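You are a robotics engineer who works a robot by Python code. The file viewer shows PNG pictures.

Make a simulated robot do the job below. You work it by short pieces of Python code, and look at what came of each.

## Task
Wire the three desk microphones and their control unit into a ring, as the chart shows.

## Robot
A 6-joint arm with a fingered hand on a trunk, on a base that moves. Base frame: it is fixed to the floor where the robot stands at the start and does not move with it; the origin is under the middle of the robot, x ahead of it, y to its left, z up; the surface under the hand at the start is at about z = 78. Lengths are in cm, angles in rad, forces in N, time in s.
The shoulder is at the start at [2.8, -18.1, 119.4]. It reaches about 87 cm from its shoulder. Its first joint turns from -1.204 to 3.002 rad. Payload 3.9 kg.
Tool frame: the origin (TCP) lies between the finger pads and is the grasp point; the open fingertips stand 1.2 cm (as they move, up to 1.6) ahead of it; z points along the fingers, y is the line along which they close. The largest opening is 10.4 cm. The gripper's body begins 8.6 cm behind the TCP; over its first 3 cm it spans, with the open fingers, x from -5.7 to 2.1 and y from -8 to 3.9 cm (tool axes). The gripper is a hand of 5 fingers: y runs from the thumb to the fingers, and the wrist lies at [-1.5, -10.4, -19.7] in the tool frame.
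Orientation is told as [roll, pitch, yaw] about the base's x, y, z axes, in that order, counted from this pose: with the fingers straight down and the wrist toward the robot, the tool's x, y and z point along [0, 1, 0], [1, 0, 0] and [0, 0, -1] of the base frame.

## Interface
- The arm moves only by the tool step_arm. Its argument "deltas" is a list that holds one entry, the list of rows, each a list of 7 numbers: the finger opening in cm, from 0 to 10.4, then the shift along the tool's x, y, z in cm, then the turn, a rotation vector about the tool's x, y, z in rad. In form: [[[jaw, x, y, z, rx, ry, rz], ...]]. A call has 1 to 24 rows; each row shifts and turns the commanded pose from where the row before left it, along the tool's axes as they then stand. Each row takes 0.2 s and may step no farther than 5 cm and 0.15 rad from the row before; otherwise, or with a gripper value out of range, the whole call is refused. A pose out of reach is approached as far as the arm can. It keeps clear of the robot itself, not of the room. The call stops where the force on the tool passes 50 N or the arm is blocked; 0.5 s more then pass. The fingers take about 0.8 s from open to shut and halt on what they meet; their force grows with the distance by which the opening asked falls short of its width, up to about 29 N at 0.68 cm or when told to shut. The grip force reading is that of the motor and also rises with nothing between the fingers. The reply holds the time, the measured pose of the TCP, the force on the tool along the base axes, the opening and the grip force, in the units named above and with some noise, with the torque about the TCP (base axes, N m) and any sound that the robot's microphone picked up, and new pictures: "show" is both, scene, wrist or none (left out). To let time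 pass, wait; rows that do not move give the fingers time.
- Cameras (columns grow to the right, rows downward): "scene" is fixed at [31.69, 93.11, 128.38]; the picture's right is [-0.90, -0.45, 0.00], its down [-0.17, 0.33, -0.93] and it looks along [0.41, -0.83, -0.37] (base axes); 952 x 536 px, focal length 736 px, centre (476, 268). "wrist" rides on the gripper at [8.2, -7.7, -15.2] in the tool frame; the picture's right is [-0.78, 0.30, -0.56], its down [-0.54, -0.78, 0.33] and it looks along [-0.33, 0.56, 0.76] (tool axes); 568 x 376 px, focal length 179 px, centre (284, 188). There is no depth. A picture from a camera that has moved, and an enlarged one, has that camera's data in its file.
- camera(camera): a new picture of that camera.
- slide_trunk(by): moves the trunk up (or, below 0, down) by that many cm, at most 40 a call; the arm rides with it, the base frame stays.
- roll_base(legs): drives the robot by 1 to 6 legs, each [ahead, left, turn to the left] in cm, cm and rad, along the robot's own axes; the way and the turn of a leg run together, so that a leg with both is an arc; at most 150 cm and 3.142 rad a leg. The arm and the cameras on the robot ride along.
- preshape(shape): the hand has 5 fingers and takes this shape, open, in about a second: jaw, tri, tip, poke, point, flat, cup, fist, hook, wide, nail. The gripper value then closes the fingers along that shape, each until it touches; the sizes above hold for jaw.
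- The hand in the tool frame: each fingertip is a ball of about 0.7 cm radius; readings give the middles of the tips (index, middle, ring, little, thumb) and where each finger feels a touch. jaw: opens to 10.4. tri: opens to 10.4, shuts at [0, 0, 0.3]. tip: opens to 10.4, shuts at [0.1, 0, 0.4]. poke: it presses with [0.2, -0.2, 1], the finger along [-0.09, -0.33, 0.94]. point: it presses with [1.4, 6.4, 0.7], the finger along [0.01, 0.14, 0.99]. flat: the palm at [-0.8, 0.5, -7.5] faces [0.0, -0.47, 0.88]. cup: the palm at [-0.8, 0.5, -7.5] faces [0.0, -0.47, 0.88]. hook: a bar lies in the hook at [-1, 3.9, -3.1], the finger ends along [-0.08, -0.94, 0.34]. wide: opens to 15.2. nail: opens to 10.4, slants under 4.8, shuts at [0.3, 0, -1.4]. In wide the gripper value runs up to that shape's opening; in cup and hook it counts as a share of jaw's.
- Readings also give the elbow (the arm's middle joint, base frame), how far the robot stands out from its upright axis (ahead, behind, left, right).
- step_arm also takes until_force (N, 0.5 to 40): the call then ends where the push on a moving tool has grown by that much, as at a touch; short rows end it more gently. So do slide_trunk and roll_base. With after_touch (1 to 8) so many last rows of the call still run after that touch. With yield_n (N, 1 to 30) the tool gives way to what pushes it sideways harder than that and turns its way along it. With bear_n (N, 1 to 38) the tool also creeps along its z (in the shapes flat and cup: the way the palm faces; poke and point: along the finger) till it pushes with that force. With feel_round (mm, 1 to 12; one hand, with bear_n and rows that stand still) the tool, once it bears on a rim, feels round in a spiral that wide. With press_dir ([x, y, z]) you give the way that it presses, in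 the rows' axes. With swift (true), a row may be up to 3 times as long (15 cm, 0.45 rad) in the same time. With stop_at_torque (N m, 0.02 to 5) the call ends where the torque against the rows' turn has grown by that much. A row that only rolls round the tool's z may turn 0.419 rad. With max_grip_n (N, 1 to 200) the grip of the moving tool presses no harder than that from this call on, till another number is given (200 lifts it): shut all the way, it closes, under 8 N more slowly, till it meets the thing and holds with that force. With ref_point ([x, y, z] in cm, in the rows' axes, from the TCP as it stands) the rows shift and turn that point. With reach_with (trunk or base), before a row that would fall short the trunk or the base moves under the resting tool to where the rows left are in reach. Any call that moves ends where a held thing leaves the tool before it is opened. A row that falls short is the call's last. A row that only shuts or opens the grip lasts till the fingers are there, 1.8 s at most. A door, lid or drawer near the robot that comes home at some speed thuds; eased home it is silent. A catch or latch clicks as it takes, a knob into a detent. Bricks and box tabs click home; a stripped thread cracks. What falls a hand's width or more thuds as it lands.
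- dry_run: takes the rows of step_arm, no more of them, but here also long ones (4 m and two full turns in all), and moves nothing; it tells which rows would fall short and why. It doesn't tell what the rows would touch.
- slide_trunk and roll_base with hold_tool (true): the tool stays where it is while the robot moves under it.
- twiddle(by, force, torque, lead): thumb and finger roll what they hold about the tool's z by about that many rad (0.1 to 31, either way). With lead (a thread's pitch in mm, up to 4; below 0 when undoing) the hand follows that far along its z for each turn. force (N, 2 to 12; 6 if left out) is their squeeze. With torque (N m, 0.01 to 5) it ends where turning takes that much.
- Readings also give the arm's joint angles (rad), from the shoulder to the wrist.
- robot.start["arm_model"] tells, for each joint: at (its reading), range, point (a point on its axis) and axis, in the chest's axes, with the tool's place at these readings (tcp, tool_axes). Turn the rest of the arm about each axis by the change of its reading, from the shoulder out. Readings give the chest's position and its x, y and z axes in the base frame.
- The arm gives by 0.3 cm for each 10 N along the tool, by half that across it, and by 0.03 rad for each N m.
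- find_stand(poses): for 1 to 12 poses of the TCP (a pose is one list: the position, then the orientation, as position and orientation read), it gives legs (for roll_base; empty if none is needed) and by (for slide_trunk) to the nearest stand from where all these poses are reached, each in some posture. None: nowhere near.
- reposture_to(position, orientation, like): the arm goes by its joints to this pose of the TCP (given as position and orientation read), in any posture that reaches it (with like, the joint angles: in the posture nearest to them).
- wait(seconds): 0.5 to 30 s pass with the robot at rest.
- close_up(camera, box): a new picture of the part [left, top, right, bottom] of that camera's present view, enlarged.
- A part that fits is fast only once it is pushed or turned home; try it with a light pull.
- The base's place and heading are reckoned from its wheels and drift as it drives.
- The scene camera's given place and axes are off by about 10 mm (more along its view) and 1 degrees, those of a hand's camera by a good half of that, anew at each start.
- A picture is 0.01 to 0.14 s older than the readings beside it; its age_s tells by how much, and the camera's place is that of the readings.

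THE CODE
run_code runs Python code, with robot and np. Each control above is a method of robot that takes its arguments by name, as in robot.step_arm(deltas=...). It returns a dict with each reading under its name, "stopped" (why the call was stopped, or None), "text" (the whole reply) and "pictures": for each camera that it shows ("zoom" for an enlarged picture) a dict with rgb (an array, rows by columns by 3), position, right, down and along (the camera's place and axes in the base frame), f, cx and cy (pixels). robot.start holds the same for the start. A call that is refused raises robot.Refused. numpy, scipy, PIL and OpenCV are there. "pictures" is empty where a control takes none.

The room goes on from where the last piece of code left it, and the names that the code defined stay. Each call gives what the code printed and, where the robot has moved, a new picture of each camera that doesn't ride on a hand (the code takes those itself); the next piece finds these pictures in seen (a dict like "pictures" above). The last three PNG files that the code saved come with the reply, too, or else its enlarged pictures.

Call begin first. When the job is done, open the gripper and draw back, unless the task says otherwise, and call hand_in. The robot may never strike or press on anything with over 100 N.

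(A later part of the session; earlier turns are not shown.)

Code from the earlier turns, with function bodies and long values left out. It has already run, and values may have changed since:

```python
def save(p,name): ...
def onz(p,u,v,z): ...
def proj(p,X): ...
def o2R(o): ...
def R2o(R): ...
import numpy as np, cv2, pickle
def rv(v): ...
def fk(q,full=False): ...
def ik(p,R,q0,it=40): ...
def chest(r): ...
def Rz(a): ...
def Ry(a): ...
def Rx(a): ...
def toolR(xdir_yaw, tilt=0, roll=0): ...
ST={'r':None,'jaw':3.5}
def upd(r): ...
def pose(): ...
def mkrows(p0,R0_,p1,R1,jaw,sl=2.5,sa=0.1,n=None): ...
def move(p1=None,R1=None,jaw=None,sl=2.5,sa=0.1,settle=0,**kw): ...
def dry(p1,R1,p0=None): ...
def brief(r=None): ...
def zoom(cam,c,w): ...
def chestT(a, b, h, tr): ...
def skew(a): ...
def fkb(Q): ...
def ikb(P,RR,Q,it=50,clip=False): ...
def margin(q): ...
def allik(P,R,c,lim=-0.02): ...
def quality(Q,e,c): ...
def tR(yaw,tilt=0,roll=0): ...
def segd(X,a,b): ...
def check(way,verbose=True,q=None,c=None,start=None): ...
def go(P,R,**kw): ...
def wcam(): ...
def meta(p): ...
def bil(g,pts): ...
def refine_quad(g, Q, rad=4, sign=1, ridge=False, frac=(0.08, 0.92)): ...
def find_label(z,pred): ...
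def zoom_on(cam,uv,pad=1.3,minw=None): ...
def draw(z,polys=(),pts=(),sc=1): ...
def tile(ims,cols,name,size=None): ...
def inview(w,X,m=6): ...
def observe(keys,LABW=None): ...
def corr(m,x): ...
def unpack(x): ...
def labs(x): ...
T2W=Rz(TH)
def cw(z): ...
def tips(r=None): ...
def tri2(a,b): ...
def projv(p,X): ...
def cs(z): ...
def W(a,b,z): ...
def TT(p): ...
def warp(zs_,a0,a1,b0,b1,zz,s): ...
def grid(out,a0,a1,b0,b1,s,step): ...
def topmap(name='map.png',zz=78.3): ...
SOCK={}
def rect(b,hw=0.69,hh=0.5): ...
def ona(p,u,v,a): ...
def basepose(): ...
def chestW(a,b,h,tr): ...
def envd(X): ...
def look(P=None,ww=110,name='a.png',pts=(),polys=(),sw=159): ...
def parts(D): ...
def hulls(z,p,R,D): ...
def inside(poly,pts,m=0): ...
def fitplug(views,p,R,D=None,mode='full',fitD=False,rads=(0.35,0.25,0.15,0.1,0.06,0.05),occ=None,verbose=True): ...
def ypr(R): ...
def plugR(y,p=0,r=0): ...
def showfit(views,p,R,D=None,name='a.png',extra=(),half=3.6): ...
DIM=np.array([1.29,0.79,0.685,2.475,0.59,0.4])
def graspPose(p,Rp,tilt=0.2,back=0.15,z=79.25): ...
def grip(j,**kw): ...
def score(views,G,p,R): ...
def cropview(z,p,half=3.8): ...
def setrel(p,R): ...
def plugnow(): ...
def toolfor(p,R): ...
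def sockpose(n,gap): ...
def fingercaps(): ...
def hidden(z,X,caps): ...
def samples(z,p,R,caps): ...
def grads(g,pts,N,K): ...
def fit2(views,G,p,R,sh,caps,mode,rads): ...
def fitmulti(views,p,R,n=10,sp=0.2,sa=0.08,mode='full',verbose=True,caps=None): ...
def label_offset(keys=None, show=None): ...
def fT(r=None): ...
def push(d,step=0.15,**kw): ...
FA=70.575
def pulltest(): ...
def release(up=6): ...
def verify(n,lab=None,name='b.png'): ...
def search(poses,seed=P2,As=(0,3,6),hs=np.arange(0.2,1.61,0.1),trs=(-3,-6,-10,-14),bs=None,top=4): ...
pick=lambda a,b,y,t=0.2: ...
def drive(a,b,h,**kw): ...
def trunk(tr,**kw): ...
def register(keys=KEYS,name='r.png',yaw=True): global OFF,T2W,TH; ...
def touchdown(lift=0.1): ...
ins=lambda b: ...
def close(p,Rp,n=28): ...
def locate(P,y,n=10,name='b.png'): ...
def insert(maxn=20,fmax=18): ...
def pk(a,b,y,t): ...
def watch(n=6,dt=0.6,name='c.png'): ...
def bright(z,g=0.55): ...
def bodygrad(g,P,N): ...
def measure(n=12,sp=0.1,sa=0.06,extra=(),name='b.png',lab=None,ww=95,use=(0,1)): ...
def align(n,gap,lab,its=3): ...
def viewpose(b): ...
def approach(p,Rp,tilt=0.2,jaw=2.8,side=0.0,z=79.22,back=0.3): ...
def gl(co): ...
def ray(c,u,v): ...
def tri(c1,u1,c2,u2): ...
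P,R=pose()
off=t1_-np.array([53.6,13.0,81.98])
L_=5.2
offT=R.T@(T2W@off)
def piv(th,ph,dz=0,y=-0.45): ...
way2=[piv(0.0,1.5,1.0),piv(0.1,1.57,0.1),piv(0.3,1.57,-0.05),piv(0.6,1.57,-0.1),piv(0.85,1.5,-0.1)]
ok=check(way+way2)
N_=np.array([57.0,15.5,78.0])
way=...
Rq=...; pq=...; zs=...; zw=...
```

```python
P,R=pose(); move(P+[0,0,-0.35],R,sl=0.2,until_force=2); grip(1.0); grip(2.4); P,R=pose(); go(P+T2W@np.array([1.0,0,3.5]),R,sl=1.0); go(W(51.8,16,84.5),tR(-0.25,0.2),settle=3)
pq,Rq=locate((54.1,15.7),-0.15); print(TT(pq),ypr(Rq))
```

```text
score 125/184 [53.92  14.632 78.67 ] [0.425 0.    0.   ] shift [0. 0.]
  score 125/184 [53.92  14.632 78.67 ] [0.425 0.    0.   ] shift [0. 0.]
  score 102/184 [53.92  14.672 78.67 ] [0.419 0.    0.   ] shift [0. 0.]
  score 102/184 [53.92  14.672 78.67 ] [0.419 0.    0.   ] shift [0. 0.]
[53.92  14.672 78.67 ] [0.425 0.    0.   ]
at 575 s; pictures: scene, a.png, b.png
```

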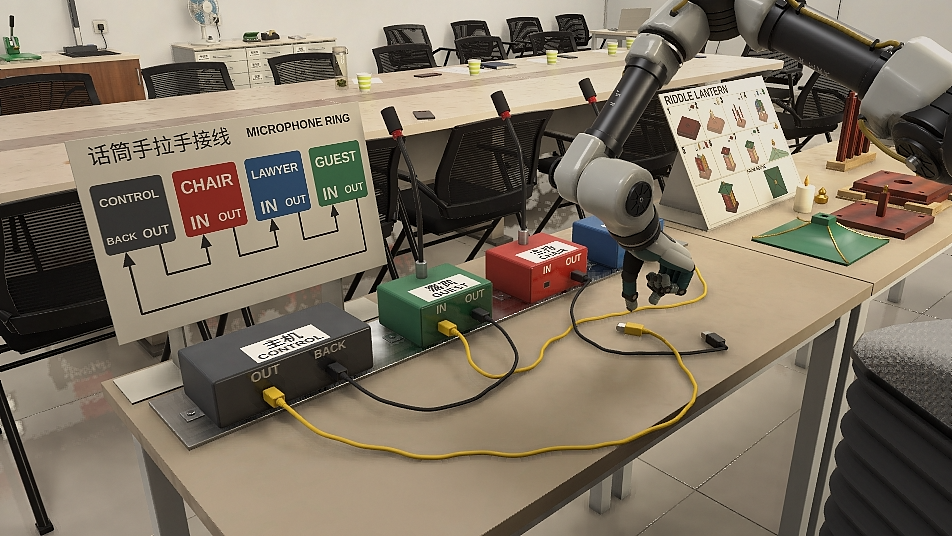

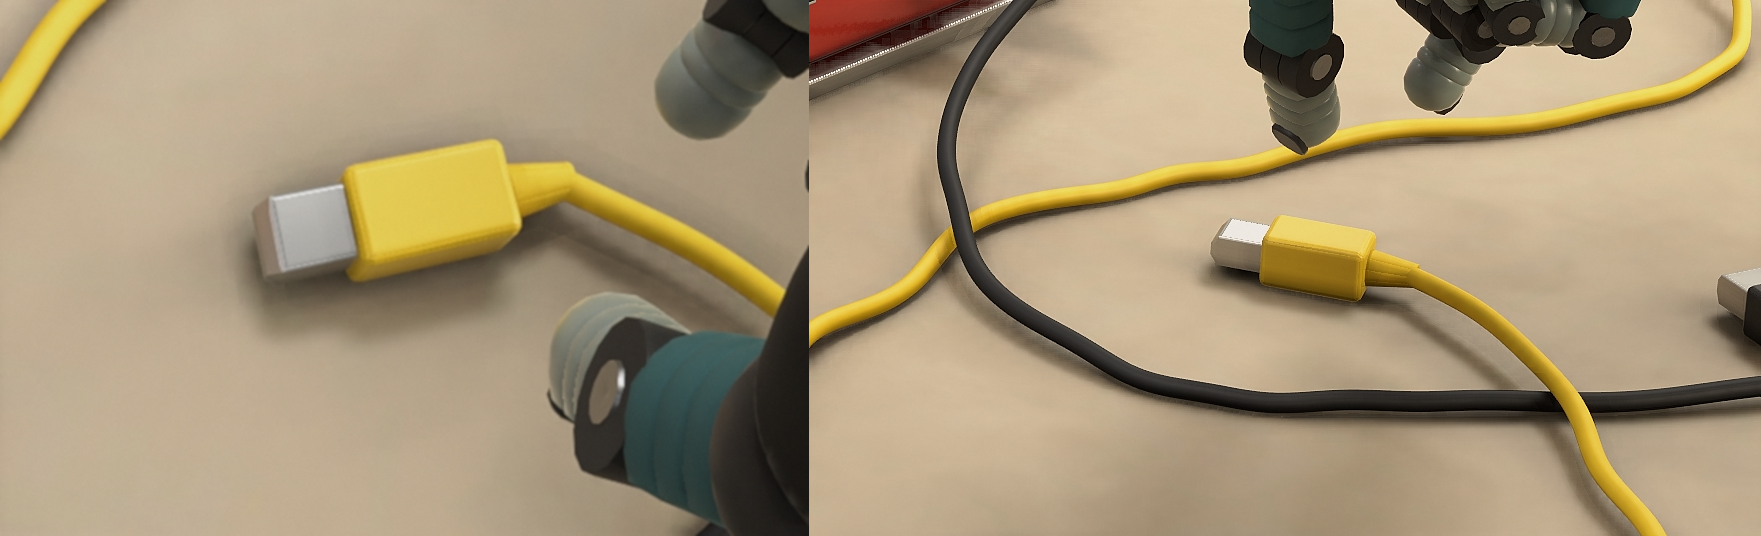

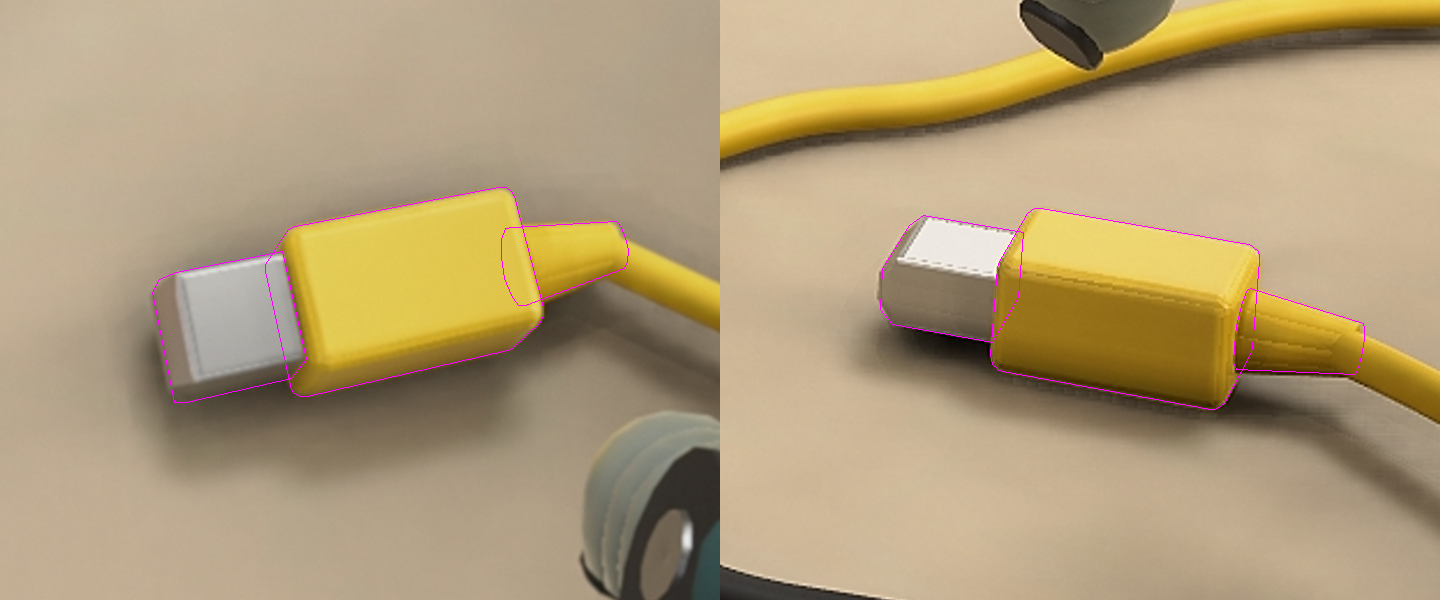

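```python
Pg,Rg=graspPose(pq,Rq,0.2,0.3,79.22); print(check([(Pg+[0,0,4],Rg),(Pg,Rg)]))
search(ins(16)+pk(53.6,14.5,0.42,0.2),As=(0,2,4),hs=np.arange(0.7,1.7,0.1),trs=(-3,-6,-10),bs=np.arange(-4,26,2),top=10)
```

```text
quality 0.00 margin 0.06 {'table': 3.9, 'units': 14.3, 'mic': 20.4} [-0.18  1.39  2.14 -2.31  1.94 -0.38]
False
[  0.   -4.    1.3 -10. ] 0.38 [-0.8  2.2  1.1 -1.2  1.4 -0.5] | [-0.5  2.2  1.9 -1.6  1.3 -0.1]
[  0.    2.    1.2 -10. ] 0.37 [-0.7  2.2  1.2 -1.3  1.4 -0.4] | [-0.5  2.1  2.  -1.7  1.4 -0. ]
[  2.    2.    1.2 -10. ] 0.36 [-0.7  2.2  1.3 -1.3  1.4 -0.4] | [-0.5  2.2  2.  -1.6  1.3  0. ]
[  4.   -2.    1.3 -10. ] 0.34 [-0.6  2.1  1.3 -1.3  1.5 -0.3] | [-0.5  2.2  2.  -1.6  1.4  0.1]
[ 2.   0.   1.3 -6. ] 0.34 [-0.8  2.1  1.2 -1.3  1.3 -0.4] | [-0.7  2.2  1.9 -1.7  1.3  0.1]
[  2.   -4.    1.3 -10. ] 0.34 [-0.7  2.2  1.2 -1.2  1.4 -0.4] | [-0.5  2.2  1.9 -1.6  1.3  0. ]
[ 4.   0.   1.3 -6. ] 0.34 [-0.8  2.1  1.3 -1.3  1.4 -0.3] | [-0.7  2.2  2.  -1.6  1.2  0.2]
[  2.   -2.    1.3 -10. ] 0.32 [-0.6  2.1  1.2 -1.3  1.5 -0.4] | [-0.5  2.1  2.  -1.7  1.4  0. ]
[ 2.   4.   1.2 -6. ] 0.32 [-0.8  2.2  1.3 -1.2  1.3 -0.4] | [-0.7  2.2  2.  -1.7  1.2  0.1]
[  0.    6.    1.1 -10. ] 0.3 [-0.7  2.3  1.2 -1.2  1.3 -0.5] | [-0.5  2.2  2.  -1.7  1.3 -0. ]
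at 575 s; pictures: none, as the robot has not moved
```

```python
go(W(54,17,89),tR(-0.3,0.2))
r=drive(2,2.5,1.22); print(basepose()); trunk(-7.5); print(basepose()); P,R=pose(); print(TT(P),ST['r']['joint angles'])
go(W(60,15,87.5),tR(0,0.2),settle=3)
register(['red','blue'])
```

```text
base [ 2.13  2.96  1.22 -5.9 ] tcp [52.601 15.961 88.91 ]
(np.float64(2.1261667119974543), np.float64(2.9562801742528655), np.float64(1.2210586532897956), -5.899999999999999)
(np.float64(2.135471573369684), np.float64(2.9599434453107576), np.float64(1.2190586532897956), -7.5)
[52.61 15.91 87.37] [-0.405, 2.155, 0.0, 1.868, -1.283, 1.543, 0.188]
register ['red', 'blue'] shift [-0.066  0.177  0.018] yaw -0.0001 rms 0.008
at 580 s; pictures: scene, r.png
```

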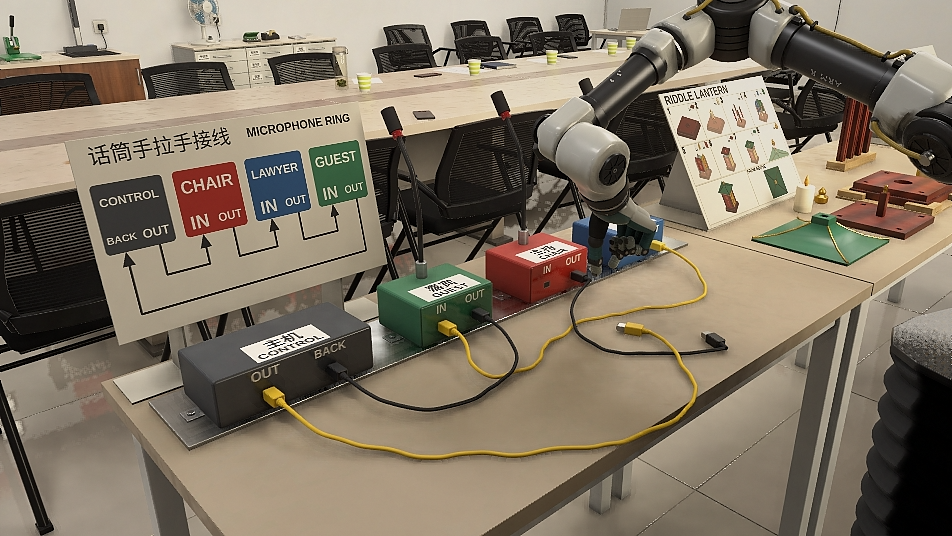

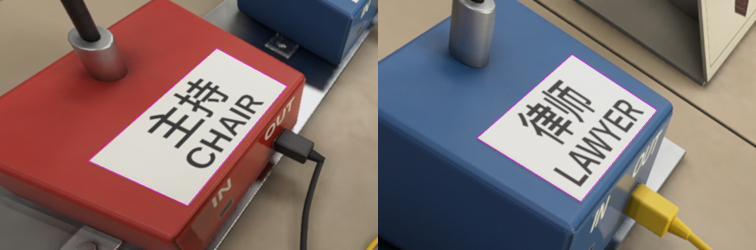

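```python
go(W(52.3,14.6,84),tR(0.3,0.2),settle=3)
pq,Rq=locate((53.92,14.67),0.42); print(TT(pq),ypr(Rq))
Pg,Rg=approach(pq,Rq); look(pq)
```

```text
score 127/183 [53.92  14.634 78.67 ] [0.422 0.    0.   ] shift [0. 0.]
  score 127/183 [53.919 14.634 78.67 ] [0.422 0.    0.   ] shift [0. 0.]
  score 101/187 [54.045 14.689 78.67 ] [0.421 0.    0.   ] shift [0. 0.]
  score 101/187 [54.045 14.689 78.67 ] [0.422 0.    0.   ] shift [0. 0.]
[54.045 14.689 78.67 ] [0.422 0.    0.   ]
miss [-0.046 -0.183 -0.05 ] z 79.26 F [-0.9 -0.5  1.1]
at 586 s; pictures: scene, b.png, a.png
```

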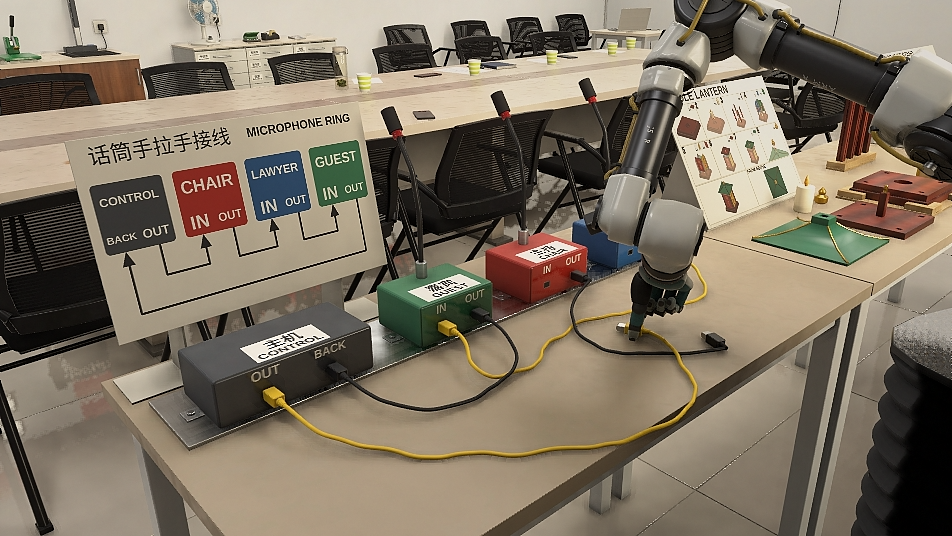

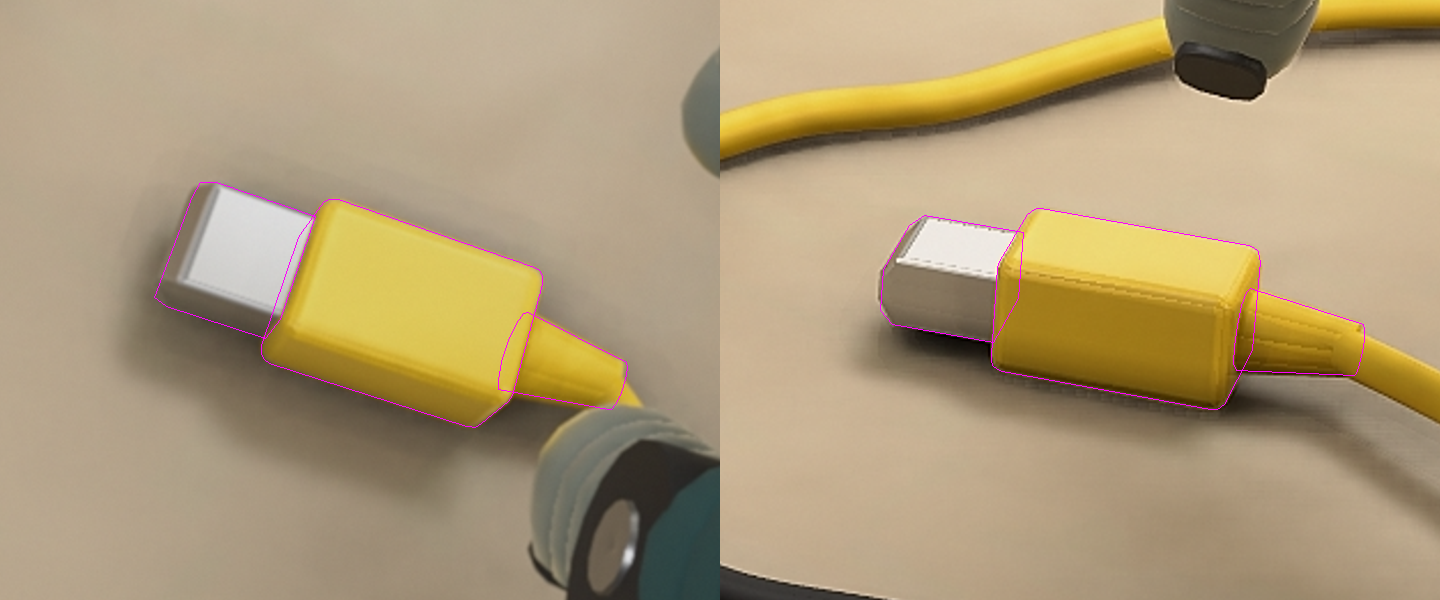

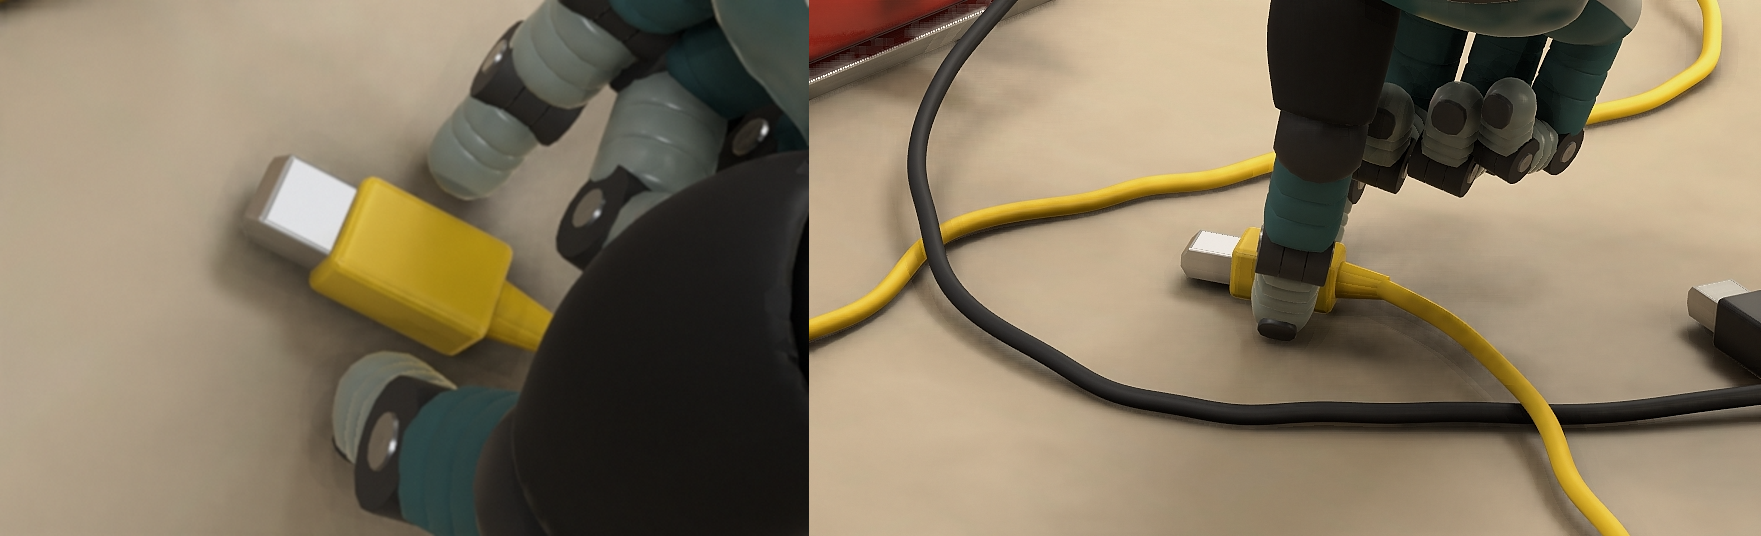

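```python
P,R=pose(); move(P+R[:,1]*0.15+[0,0,0.03],R); close(pq,Rq,18); P,R=pose(); move(P+[0,0,3.5],R,sl=0.8,settle=3); p,R=measure(); watch(3,0.8)
```

```text
1.59 17.8 [0.17, 1.31, 0.31] [-0.06, -1.2, 0.26] [[0.01, 0.91, 0.29], None, None, None, [-0.02, -0.7, 0.24]]
rel [ 0.235 -0.185  0.743] [-0.001  0.208  0.006]
  score 149/268 [54.031 14.346 82.06 ] [0.501 0.01  0.031] shift [ 0.141 -0.066]
  score 149/268 [54.033 14.344 82.059] [0.502 0.01  0.032] shift [ 0.14  -0.067]
rel [0.022 0.15  0.71 ] [0.08  0.217 0.054]
tip [56.267 15.571 82.035]
592.2 rel [0.13 0.02 0.73] yaw 0.496 [0.17, 1.31, 0.31] [0.05, -1.24, 0.21] 18.0
593.0 rel [0.23 0.03 0.75] yaw 0.378 [0.13, 1.09, 0.31] [0.25, -1.31, 0.27] 17.3
593.8 rel [0.22 0.03 0.75] yaw 0.385 [0.13, 1.09, 0.31] [0.25, -1.31, 0.27] 17.8
at 594 s; pictures: scene, a.png, b.png, c.png
```

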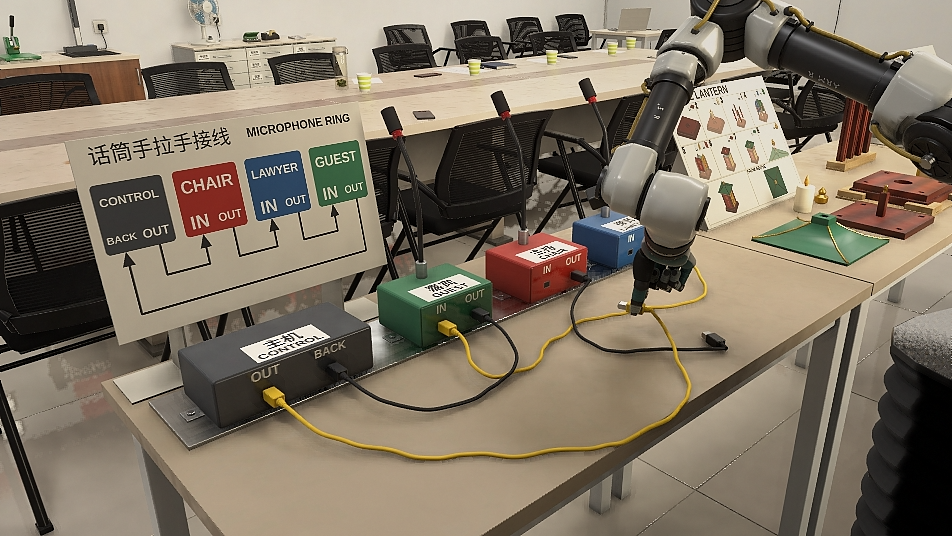

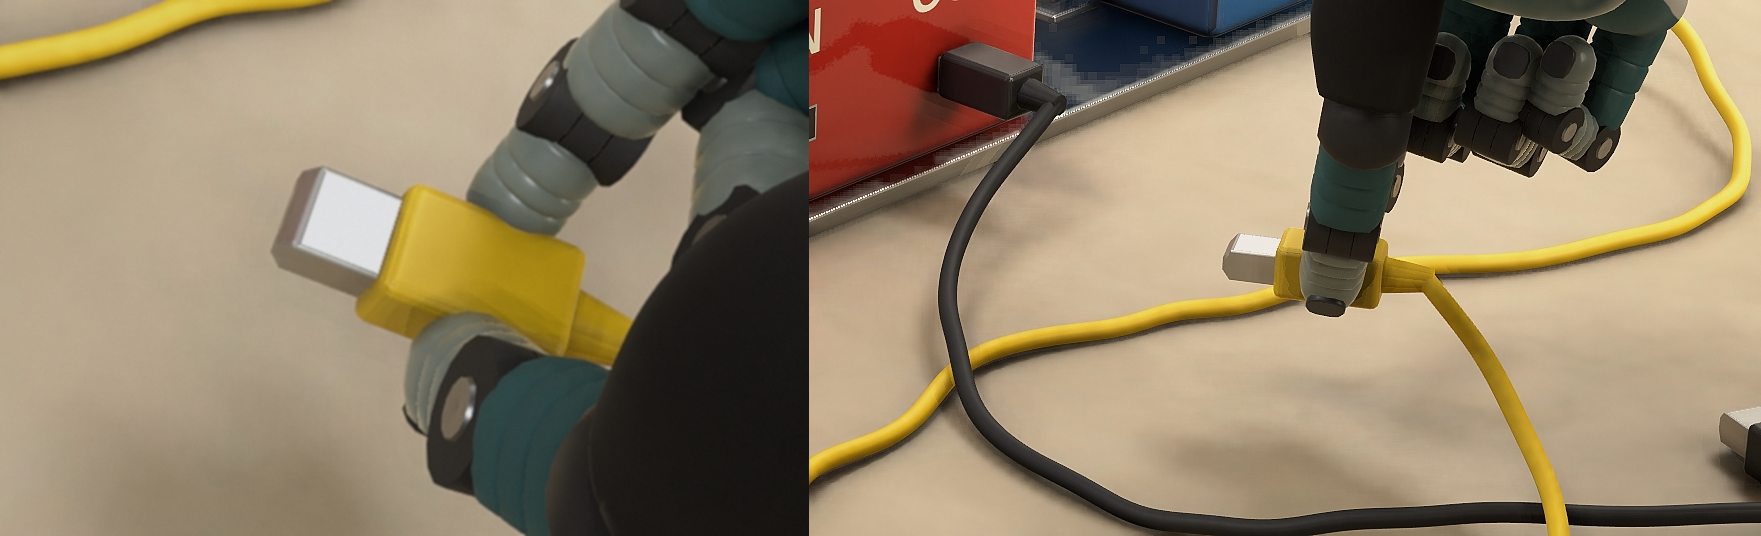

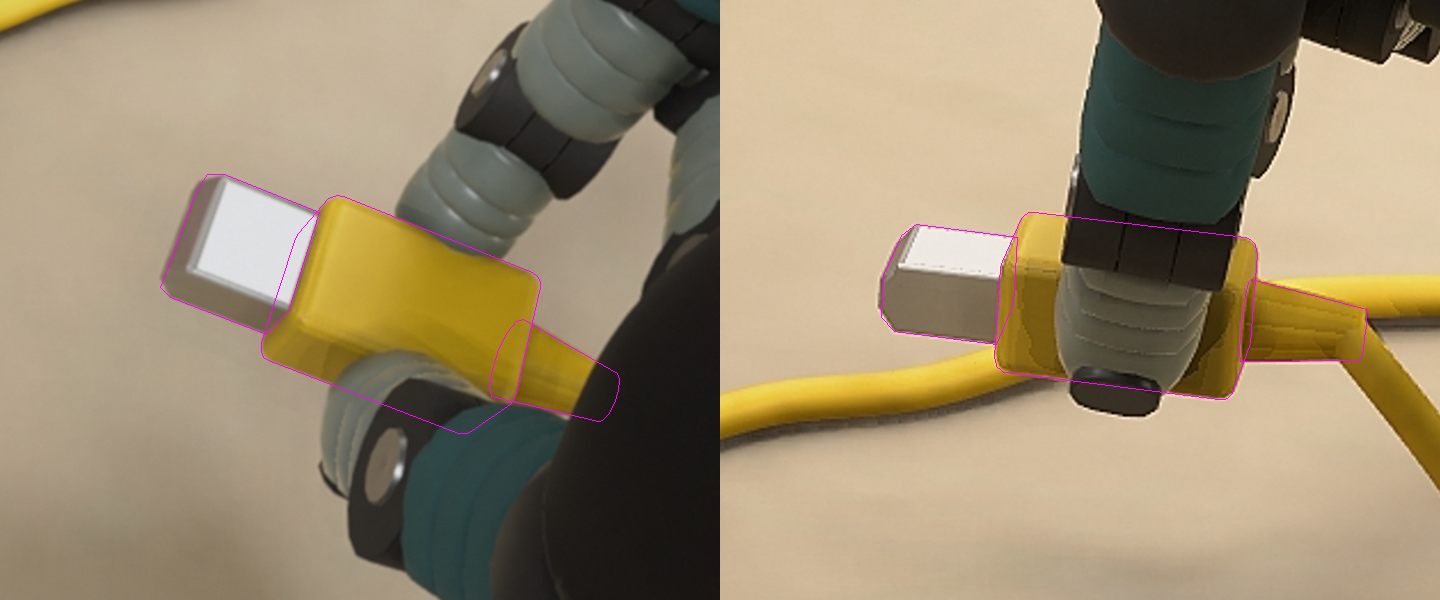

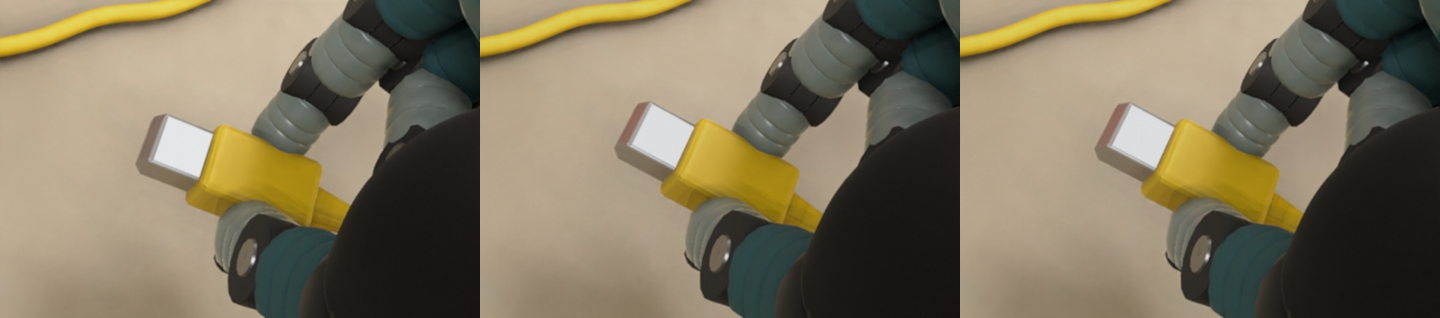

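```python
setrel(*measure())
Pt,Rt=toolfor(*sockpose('CIN',2.2)); print(TT(Pt))
P,R=pose(); go(P+[0,0,1.5],R); go(W(60,15.5,84),tR(0.1,0.2),sl=1.2,sa=0.05); go(Pt+[0,0,1.0],Rt,sl=1.0); go(Pt,Rt,sl=0.5,settle=3)
for i in range(14):
    r=upd(robot.wait(seconds=0.5)); print(r['clock'],r['fingertips'][0],r['fingertips'][4],r['gripper_width'],r['gripper_force'])
p,R=measure(lab='red',extra=[rect(SOCK['CIN'][1])])
```

```text
score 139/257 [54.127 14.365 82.068] [ 0.394 -0.001  0.036] shift [ 0.148 -0.069]
  score 139/256 [54.128 14.364 82.067] [ 0.394 -0.001  0.038] shift [ 0.149 -0.07 ]
rel [0.117 0.171 0.723] [-0.03   0.207  0.036]
tip [56.482 15.344 82.071]
rel [0.117 0.171 0.723] [-0.03   0.207  0.036]
[65.557 16.274 81.849]
600.7 [0.13, 1.09, 0.31] [0.32, -1.19, 0.19] 1.58 17.6
601.2 [0.13, 1.09, 0.31] [0.31, -1.34, 0.31] 1.54 18.0
601.8 [0.13, 1.09, 0.31] [0.31, -1.34, 0.31] 1.54 17.2
602.3 [0.13, 1.09, 0.31] [0.18, -1.33, 0.22] 1.54 18.6
602.8 [0.13, 1.09, 0.31] [0.18, -1.33, 0.22] 1.54 17.8
603.3 [0.13, 1.09, 0.31] [0.18, -1.33, 0.22] 1.54 17.9
603.8 [0.13, 1.09, 0.31] [-0.05, -1.25, 0.24] 1.53 17.5
604.3 [0.13, 1.09, 0.31] [-0.05, -1.25, 0.24] 1.53 18.3
604.9 [0.13, 1.09, 0.31] [-0.05, -1.25, 0.24] 1.53 18.1
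605.4 [0.13, 1.09, 0.31] [-0.05, -1.25, 0.24] 1.53 18.6
605.9 [0.13, 1.09, 0.31] [-0.05, -1.25, 0.24] 1.53 18.1
606.4 [0.13, 1.09, 0.31] [-0.05, -1.25, 0.24] 1.53 17.8
606.9 [0.13, 1.09, 0.31] [-0.05, -1.25, 0.24] 1.53 18.4
607.4 [0.13, 1.09, 0.31] [0.08, -1.33, 0.15] 1.57 17.9
label edges 8 offset [-0.013  0.12   0.037] res [-0.003  0.006  0.001 -0.001 -0.004  0.01   0.006 -0.   ]
  score 132/217 [65.7   16.125 81.261] [ 0.061 -0.002 -0.012] shift [-0.034 -0.019]
  score 132/217 [65.7   16.125 81.261] [ 0.061 -0.002 -0.012] shift [-0.033 -0.02 ]
rel [0.164 0.082 0.628] [0.033 0.2   0.034]
tip [68.245 16.281 81.266]
at 607 s; pictures: scene, a.png, b.png
```

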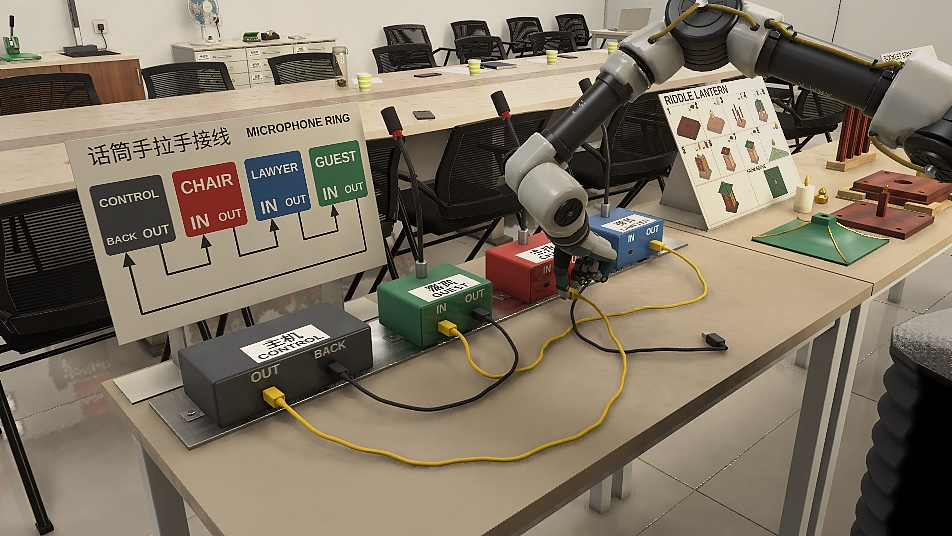

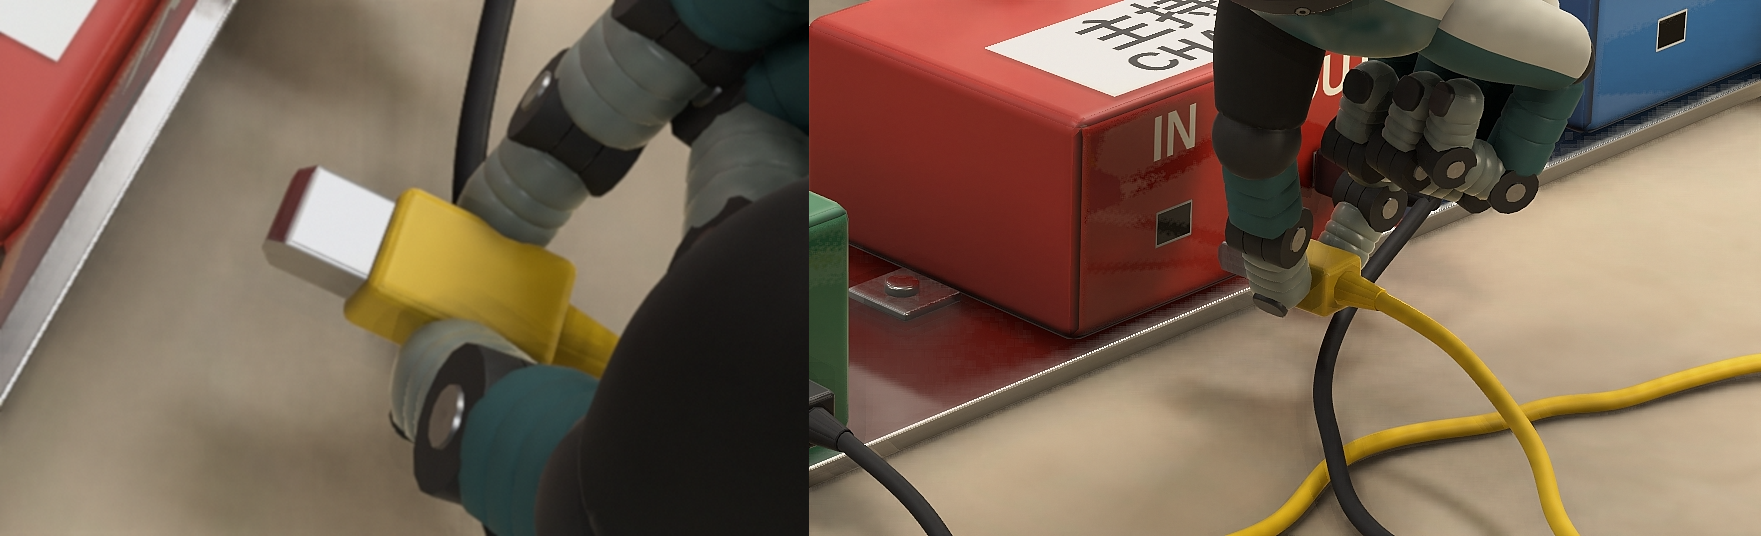

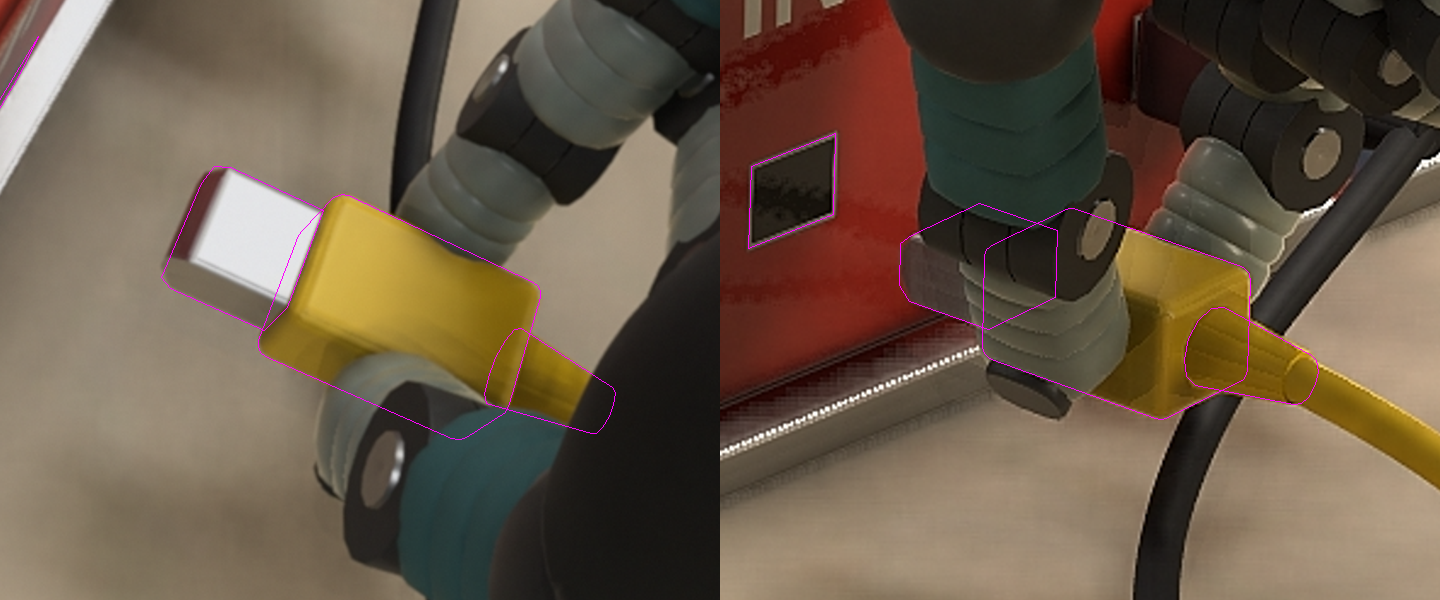

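```python
def enter(n,lab,tries=4):
    for k in range(tries):
        ok=align(n,0.4,lab,4)
        if not ok: print('not aligned'); continue
        p,R=plugnow(); g=FA-TT(p+R[:,0]*DIM[3])[0]; a0=TT(pose()[0])[0]
        r=push([g+0.1,0,0],step=0.25,until_force=2.5)
        for i in range(4):
            if fT()[0]<-1.8 or r['stopped'] or TT(pose()[0])[0]-a0>g+0.6: break
            r=push([0.18,0,0],until_force=2.5)
        f=fT(); p,R=measure(lab=lab,extra=[rect(SOCK[n][1])]); e=TT(p+R[:,0]*DIM[3])-SOCK[n]
        print('ENTER try',k,'depth',e,'ypr',ypr(R),'F',f.round(1),'travel-in',TT(pose()[0])[0]-a0-g)
        if e[0]>0.35: return True
        push([-(e[0]+0.6),0,0])
    return False
Pt,Rt=toolfor(*sockpose('CIN',1.0)); P,R=pose(); move(P+T2W@np.array([1.2,-0.1,-0.05]),R,sl=0.5)
print(enter('CIN','red',3))
```

```text
label edges 8 offset [-0.034  0.187 -0.016] res [-0.002  0.004  0.002 -0.002 -0.003  0.004  0.003 -0.003]
  score 119/211 [66.941 16.021 81.243] [ 0.058 -0.004 -0.014] shift [ 0.014 -0.047]
  score 118/210 [66.942 16.02  81.243] [ 0.058 -0.004 -0.014] shift [ 0.014 -0.047]
rel [0.058 0.12  0.496] [0.029 0.203 0.041]
tip [69.487 16.169 81.253]
err [-1.088  0.088  0.08 ] [ 0.058 -0.004 -0.014]
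label edges 8 offset [0.01  0.18  0.117] res [-0.002  0.011 -0.     0.004 -0.001  0.012  0.002  0.004]
  score 107/187 [67.7   16.098 81.181] [ 0.007  0.005 -0.001] shift [-0.026 -0.009]
  score 107/187 [67.701 16.097 81.18 ] [ 0.007  0.004 -0.001] shift [-0.027 -0.009]
rel [0.11  0.048 0.474] [0.023 0.21  0.035]
tip [70.25  16.115 81.168]
err [-0.325  0.034 -0.005] [ 0.007  0.005 -0.001]
tcp [67.886 16.101 81.67 ] F [ 0.1  0.5 -0.4] tips [0.13, 1.09, 0.31] [0.08, -1.33, 0.15] g 18.4 []
tcp [68.148 16.118 81.79 ] F [-1.3 -0.2 -0.1] tips [0.13, 1.09, 0.31] [0.08, -1.33, 0.15] g 17.9 []
tcp [68.235 16.088 81.69 ] F [-3.5 -0.4  0.8] tips [0.13, 1.09, 0.31] [0.02, -1.16, 0.2] g 17.8 []
label edges 8 offset [-0.012  0.148  0.04 ] res [-0.004  0.003  0.004  0.002 -0.006  0.007  0.008  0.002]
  score 92/146 [68.363 16.061 81.109] [ 0.011 -0.024  0.011] shift [-0.032 -0.008]
  score 92/146 [68.361 16.062 81.109] [ 0.01  -0.023  0.012] shift [-0.031 -0.006]
rel [0.006 0.006 0.595] [0.026 0.181 0.048]
tip [70.912 16.088 81.17 ]
ENTER try 0 depth [ 0.337  0.007 -0.002] ypr [ 0.011 -0.024  0.011] F [-3.5 -0.4  0.8] travel-in 0.41400119932964685
tcp [67.442 16.055 81.56 ] F [-0.5  0.2  0. ] tips [0.13, 1.09, 0.31] [0.17, -1.29, 0.17] g 18.3 []
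label edges 8 offset [-0.21   0.136  0.083] res [-0.     0.008 -0.     0.002  0.001  0.01   0.002  0.001]
  score 107/190 [67.652 16.045 81.09 ] [0.007 0.001 0.003] shift [-0.018 -0.011]
  score 107/190 [67.65  16.047 81.091] [0.007 0.001 0.002] shift [-0.017 -0.008]
rel [ 0.109 -0.008  0.503] [0.023 0.206 0.039]
tip [70.202 16.062 81.087]
err [-0.373 -0.019 -0.085] [0.007 0.001 0.003]
label edges 8 offset [0.014 0.17  0.115] res [-0.002  0.012  0.002  0.004 -0.001  0.012  0.002  0.003]
  score 104/189 [67.651 16.104 81.174] [0.005 0.005 0.006] shift [-0.028 -0.006]
  score 104/189 [67.651 16.104 81.174] [0.005 0.005 0.006] shift [-0.028 -0.006]
rel [0.003 0.013 0.641] [0.022 0.21  0.042]
tip [70.201 16.116 81.161]
err [-0.374  0.035 -0.012] [0.005 0.005 0.006]
tcp [67.788 16.051 81.73 ] F [ 0.1  0.4 -0.5] tips [0.13, 1.09, 0.31] [0.17, -1.29, 0.17] g 18.2 []
tcp [68.05  16.176 81.74 ] F [-0.4 -0.4 -0.3] tips [0.13, 1.09, 0.31] [0.17, -1.29, 0.17] g 17.6 []
tcp [68.082 16.178 81.72 ] F [-2.2 -0.2  0.4] tips [0.13, 1.09, 0.31] [0.01, -1.3, 0.19] g 18.5 []
label edges 8 offset [-0.018  0.058  0.085] res [-0.002  0.011 -0.005  0.002 -0.003  0.017  0.001  0.003]
  score 94/150 [68.284 16.067 81.166] [ 0.011 -0.001  0.003] shift [-0.033 -0.008]
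  score 94/150 [68.285 16.066 81.166] [ 0.012 -0.001  0.002] shift [-0.033 -0.008]
rel [0.086 0.09  0.587] [0.029 0.203 0.039]
tip [70.834 16.095 81.167]
ENTER try 1 depth [ 0.259  0.014 -0.005] ypr [ 0.011 -0.001  0.003] F [-2.2 -0.2  0.4] travel-in 0.19064363884113789
tcp [67.337 16.185 81.83 ] F [ 0.1 -0.4 -0. ] tips [0.13, 1.09, 0.31] [0.12, -1.28, 0.13] g 17.7 []
label edges 8 offset [0.095 0.12  0.001] res [ 0.     0.001  0.001 -0.004 -0.004  0.005  0.006 -0.001]
  score 109/215 [67.53  16.196 81.223] [0.002 0.001 0.009] shift [-0.02   0.007]
  score 109/214 [67.529 16.198 81.223] [0.001 0.001 0.009] shift [-0.019  0.008]
rel [ 0.063 -0.031  0.633] [0.02  0.209 0.042]
tip [70.08  16.2   81.219]
err [-0.495  0.118  0.046] [0.002 0.001 0.009]
label edges 8 offset [-0.012  0.134  0.177] res [-0.002  0.014 -0.001  0.007 -0.001  0.016  0.002  0.008]
  score 103/187 [67.683 16.025 81.19 ] [ 0.008  0.003 -0.005] shift [-0.042 -0.003]
  score 103/187 [67.684 16.026 81.189] [ 0.008  0.004 -0.005] shift [-0.044 -0.003]
rel [0.088 0.08  0.595] [0.026 0.208 0.043]
tip [70.233 16.046 81.183]
err [-0.342 -0.036  0.01 ] [ 0.008  0.003 -0.005]
tcp [67.829 16.11  81.64 ] F [ 0.1  0.2 -0.2] tips [0.13, 1.09, 0.31] [-0.02, -1.31, 0.16] g 17.9 []
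tcp [67.947 16.028 81.69 ] F [-0.4  0.1 -0. ] tips [0.13, 1.09, 0.31] [-0.02, -1.31, 0.16] g 18.8 []
tcp [68.196 15.997 81.66 ] F [-2.8 -0.1  0.3] tips [0.13, 1.09, 0.31] [-0.02, -1.31, 0.16] g 17.8 []
label edges 8 offset [-0.128  0.165  0.099] res [ 0.001  0.007 -0.002  0.002  0.002  0.01   0.002  0.001]
  score 93/156 [68.281 15.989 81.107] [ 0.03  -0.02  -0.051] shift [-0.022 -0.012]
  score 93/156 [68.282 15.989 81.107] [ 0.03  -0.02  -0.051] shift [-0.022 -0.012]
rel [-0.029 -0.018  0.559] [0.048 0.183 0.002]
tip [70.829 16.066 81.158]
ENTER try 2 depth [ 0.254 -0.016 -0.015] ypr [ 0.03  -0.02  -0.051] F [-2.8 -0.1  0.3] travel-in 0.3773018360532774
tcp [67.337 16.185 81.83 ] F [ 0.3 -0.2  0.1] tips [0.13, 1.09, 0.31] [-0.02, -1.31, 0.16] g 18.5 []
False
at 625 s; pictures: scene, a.png, b.png
```

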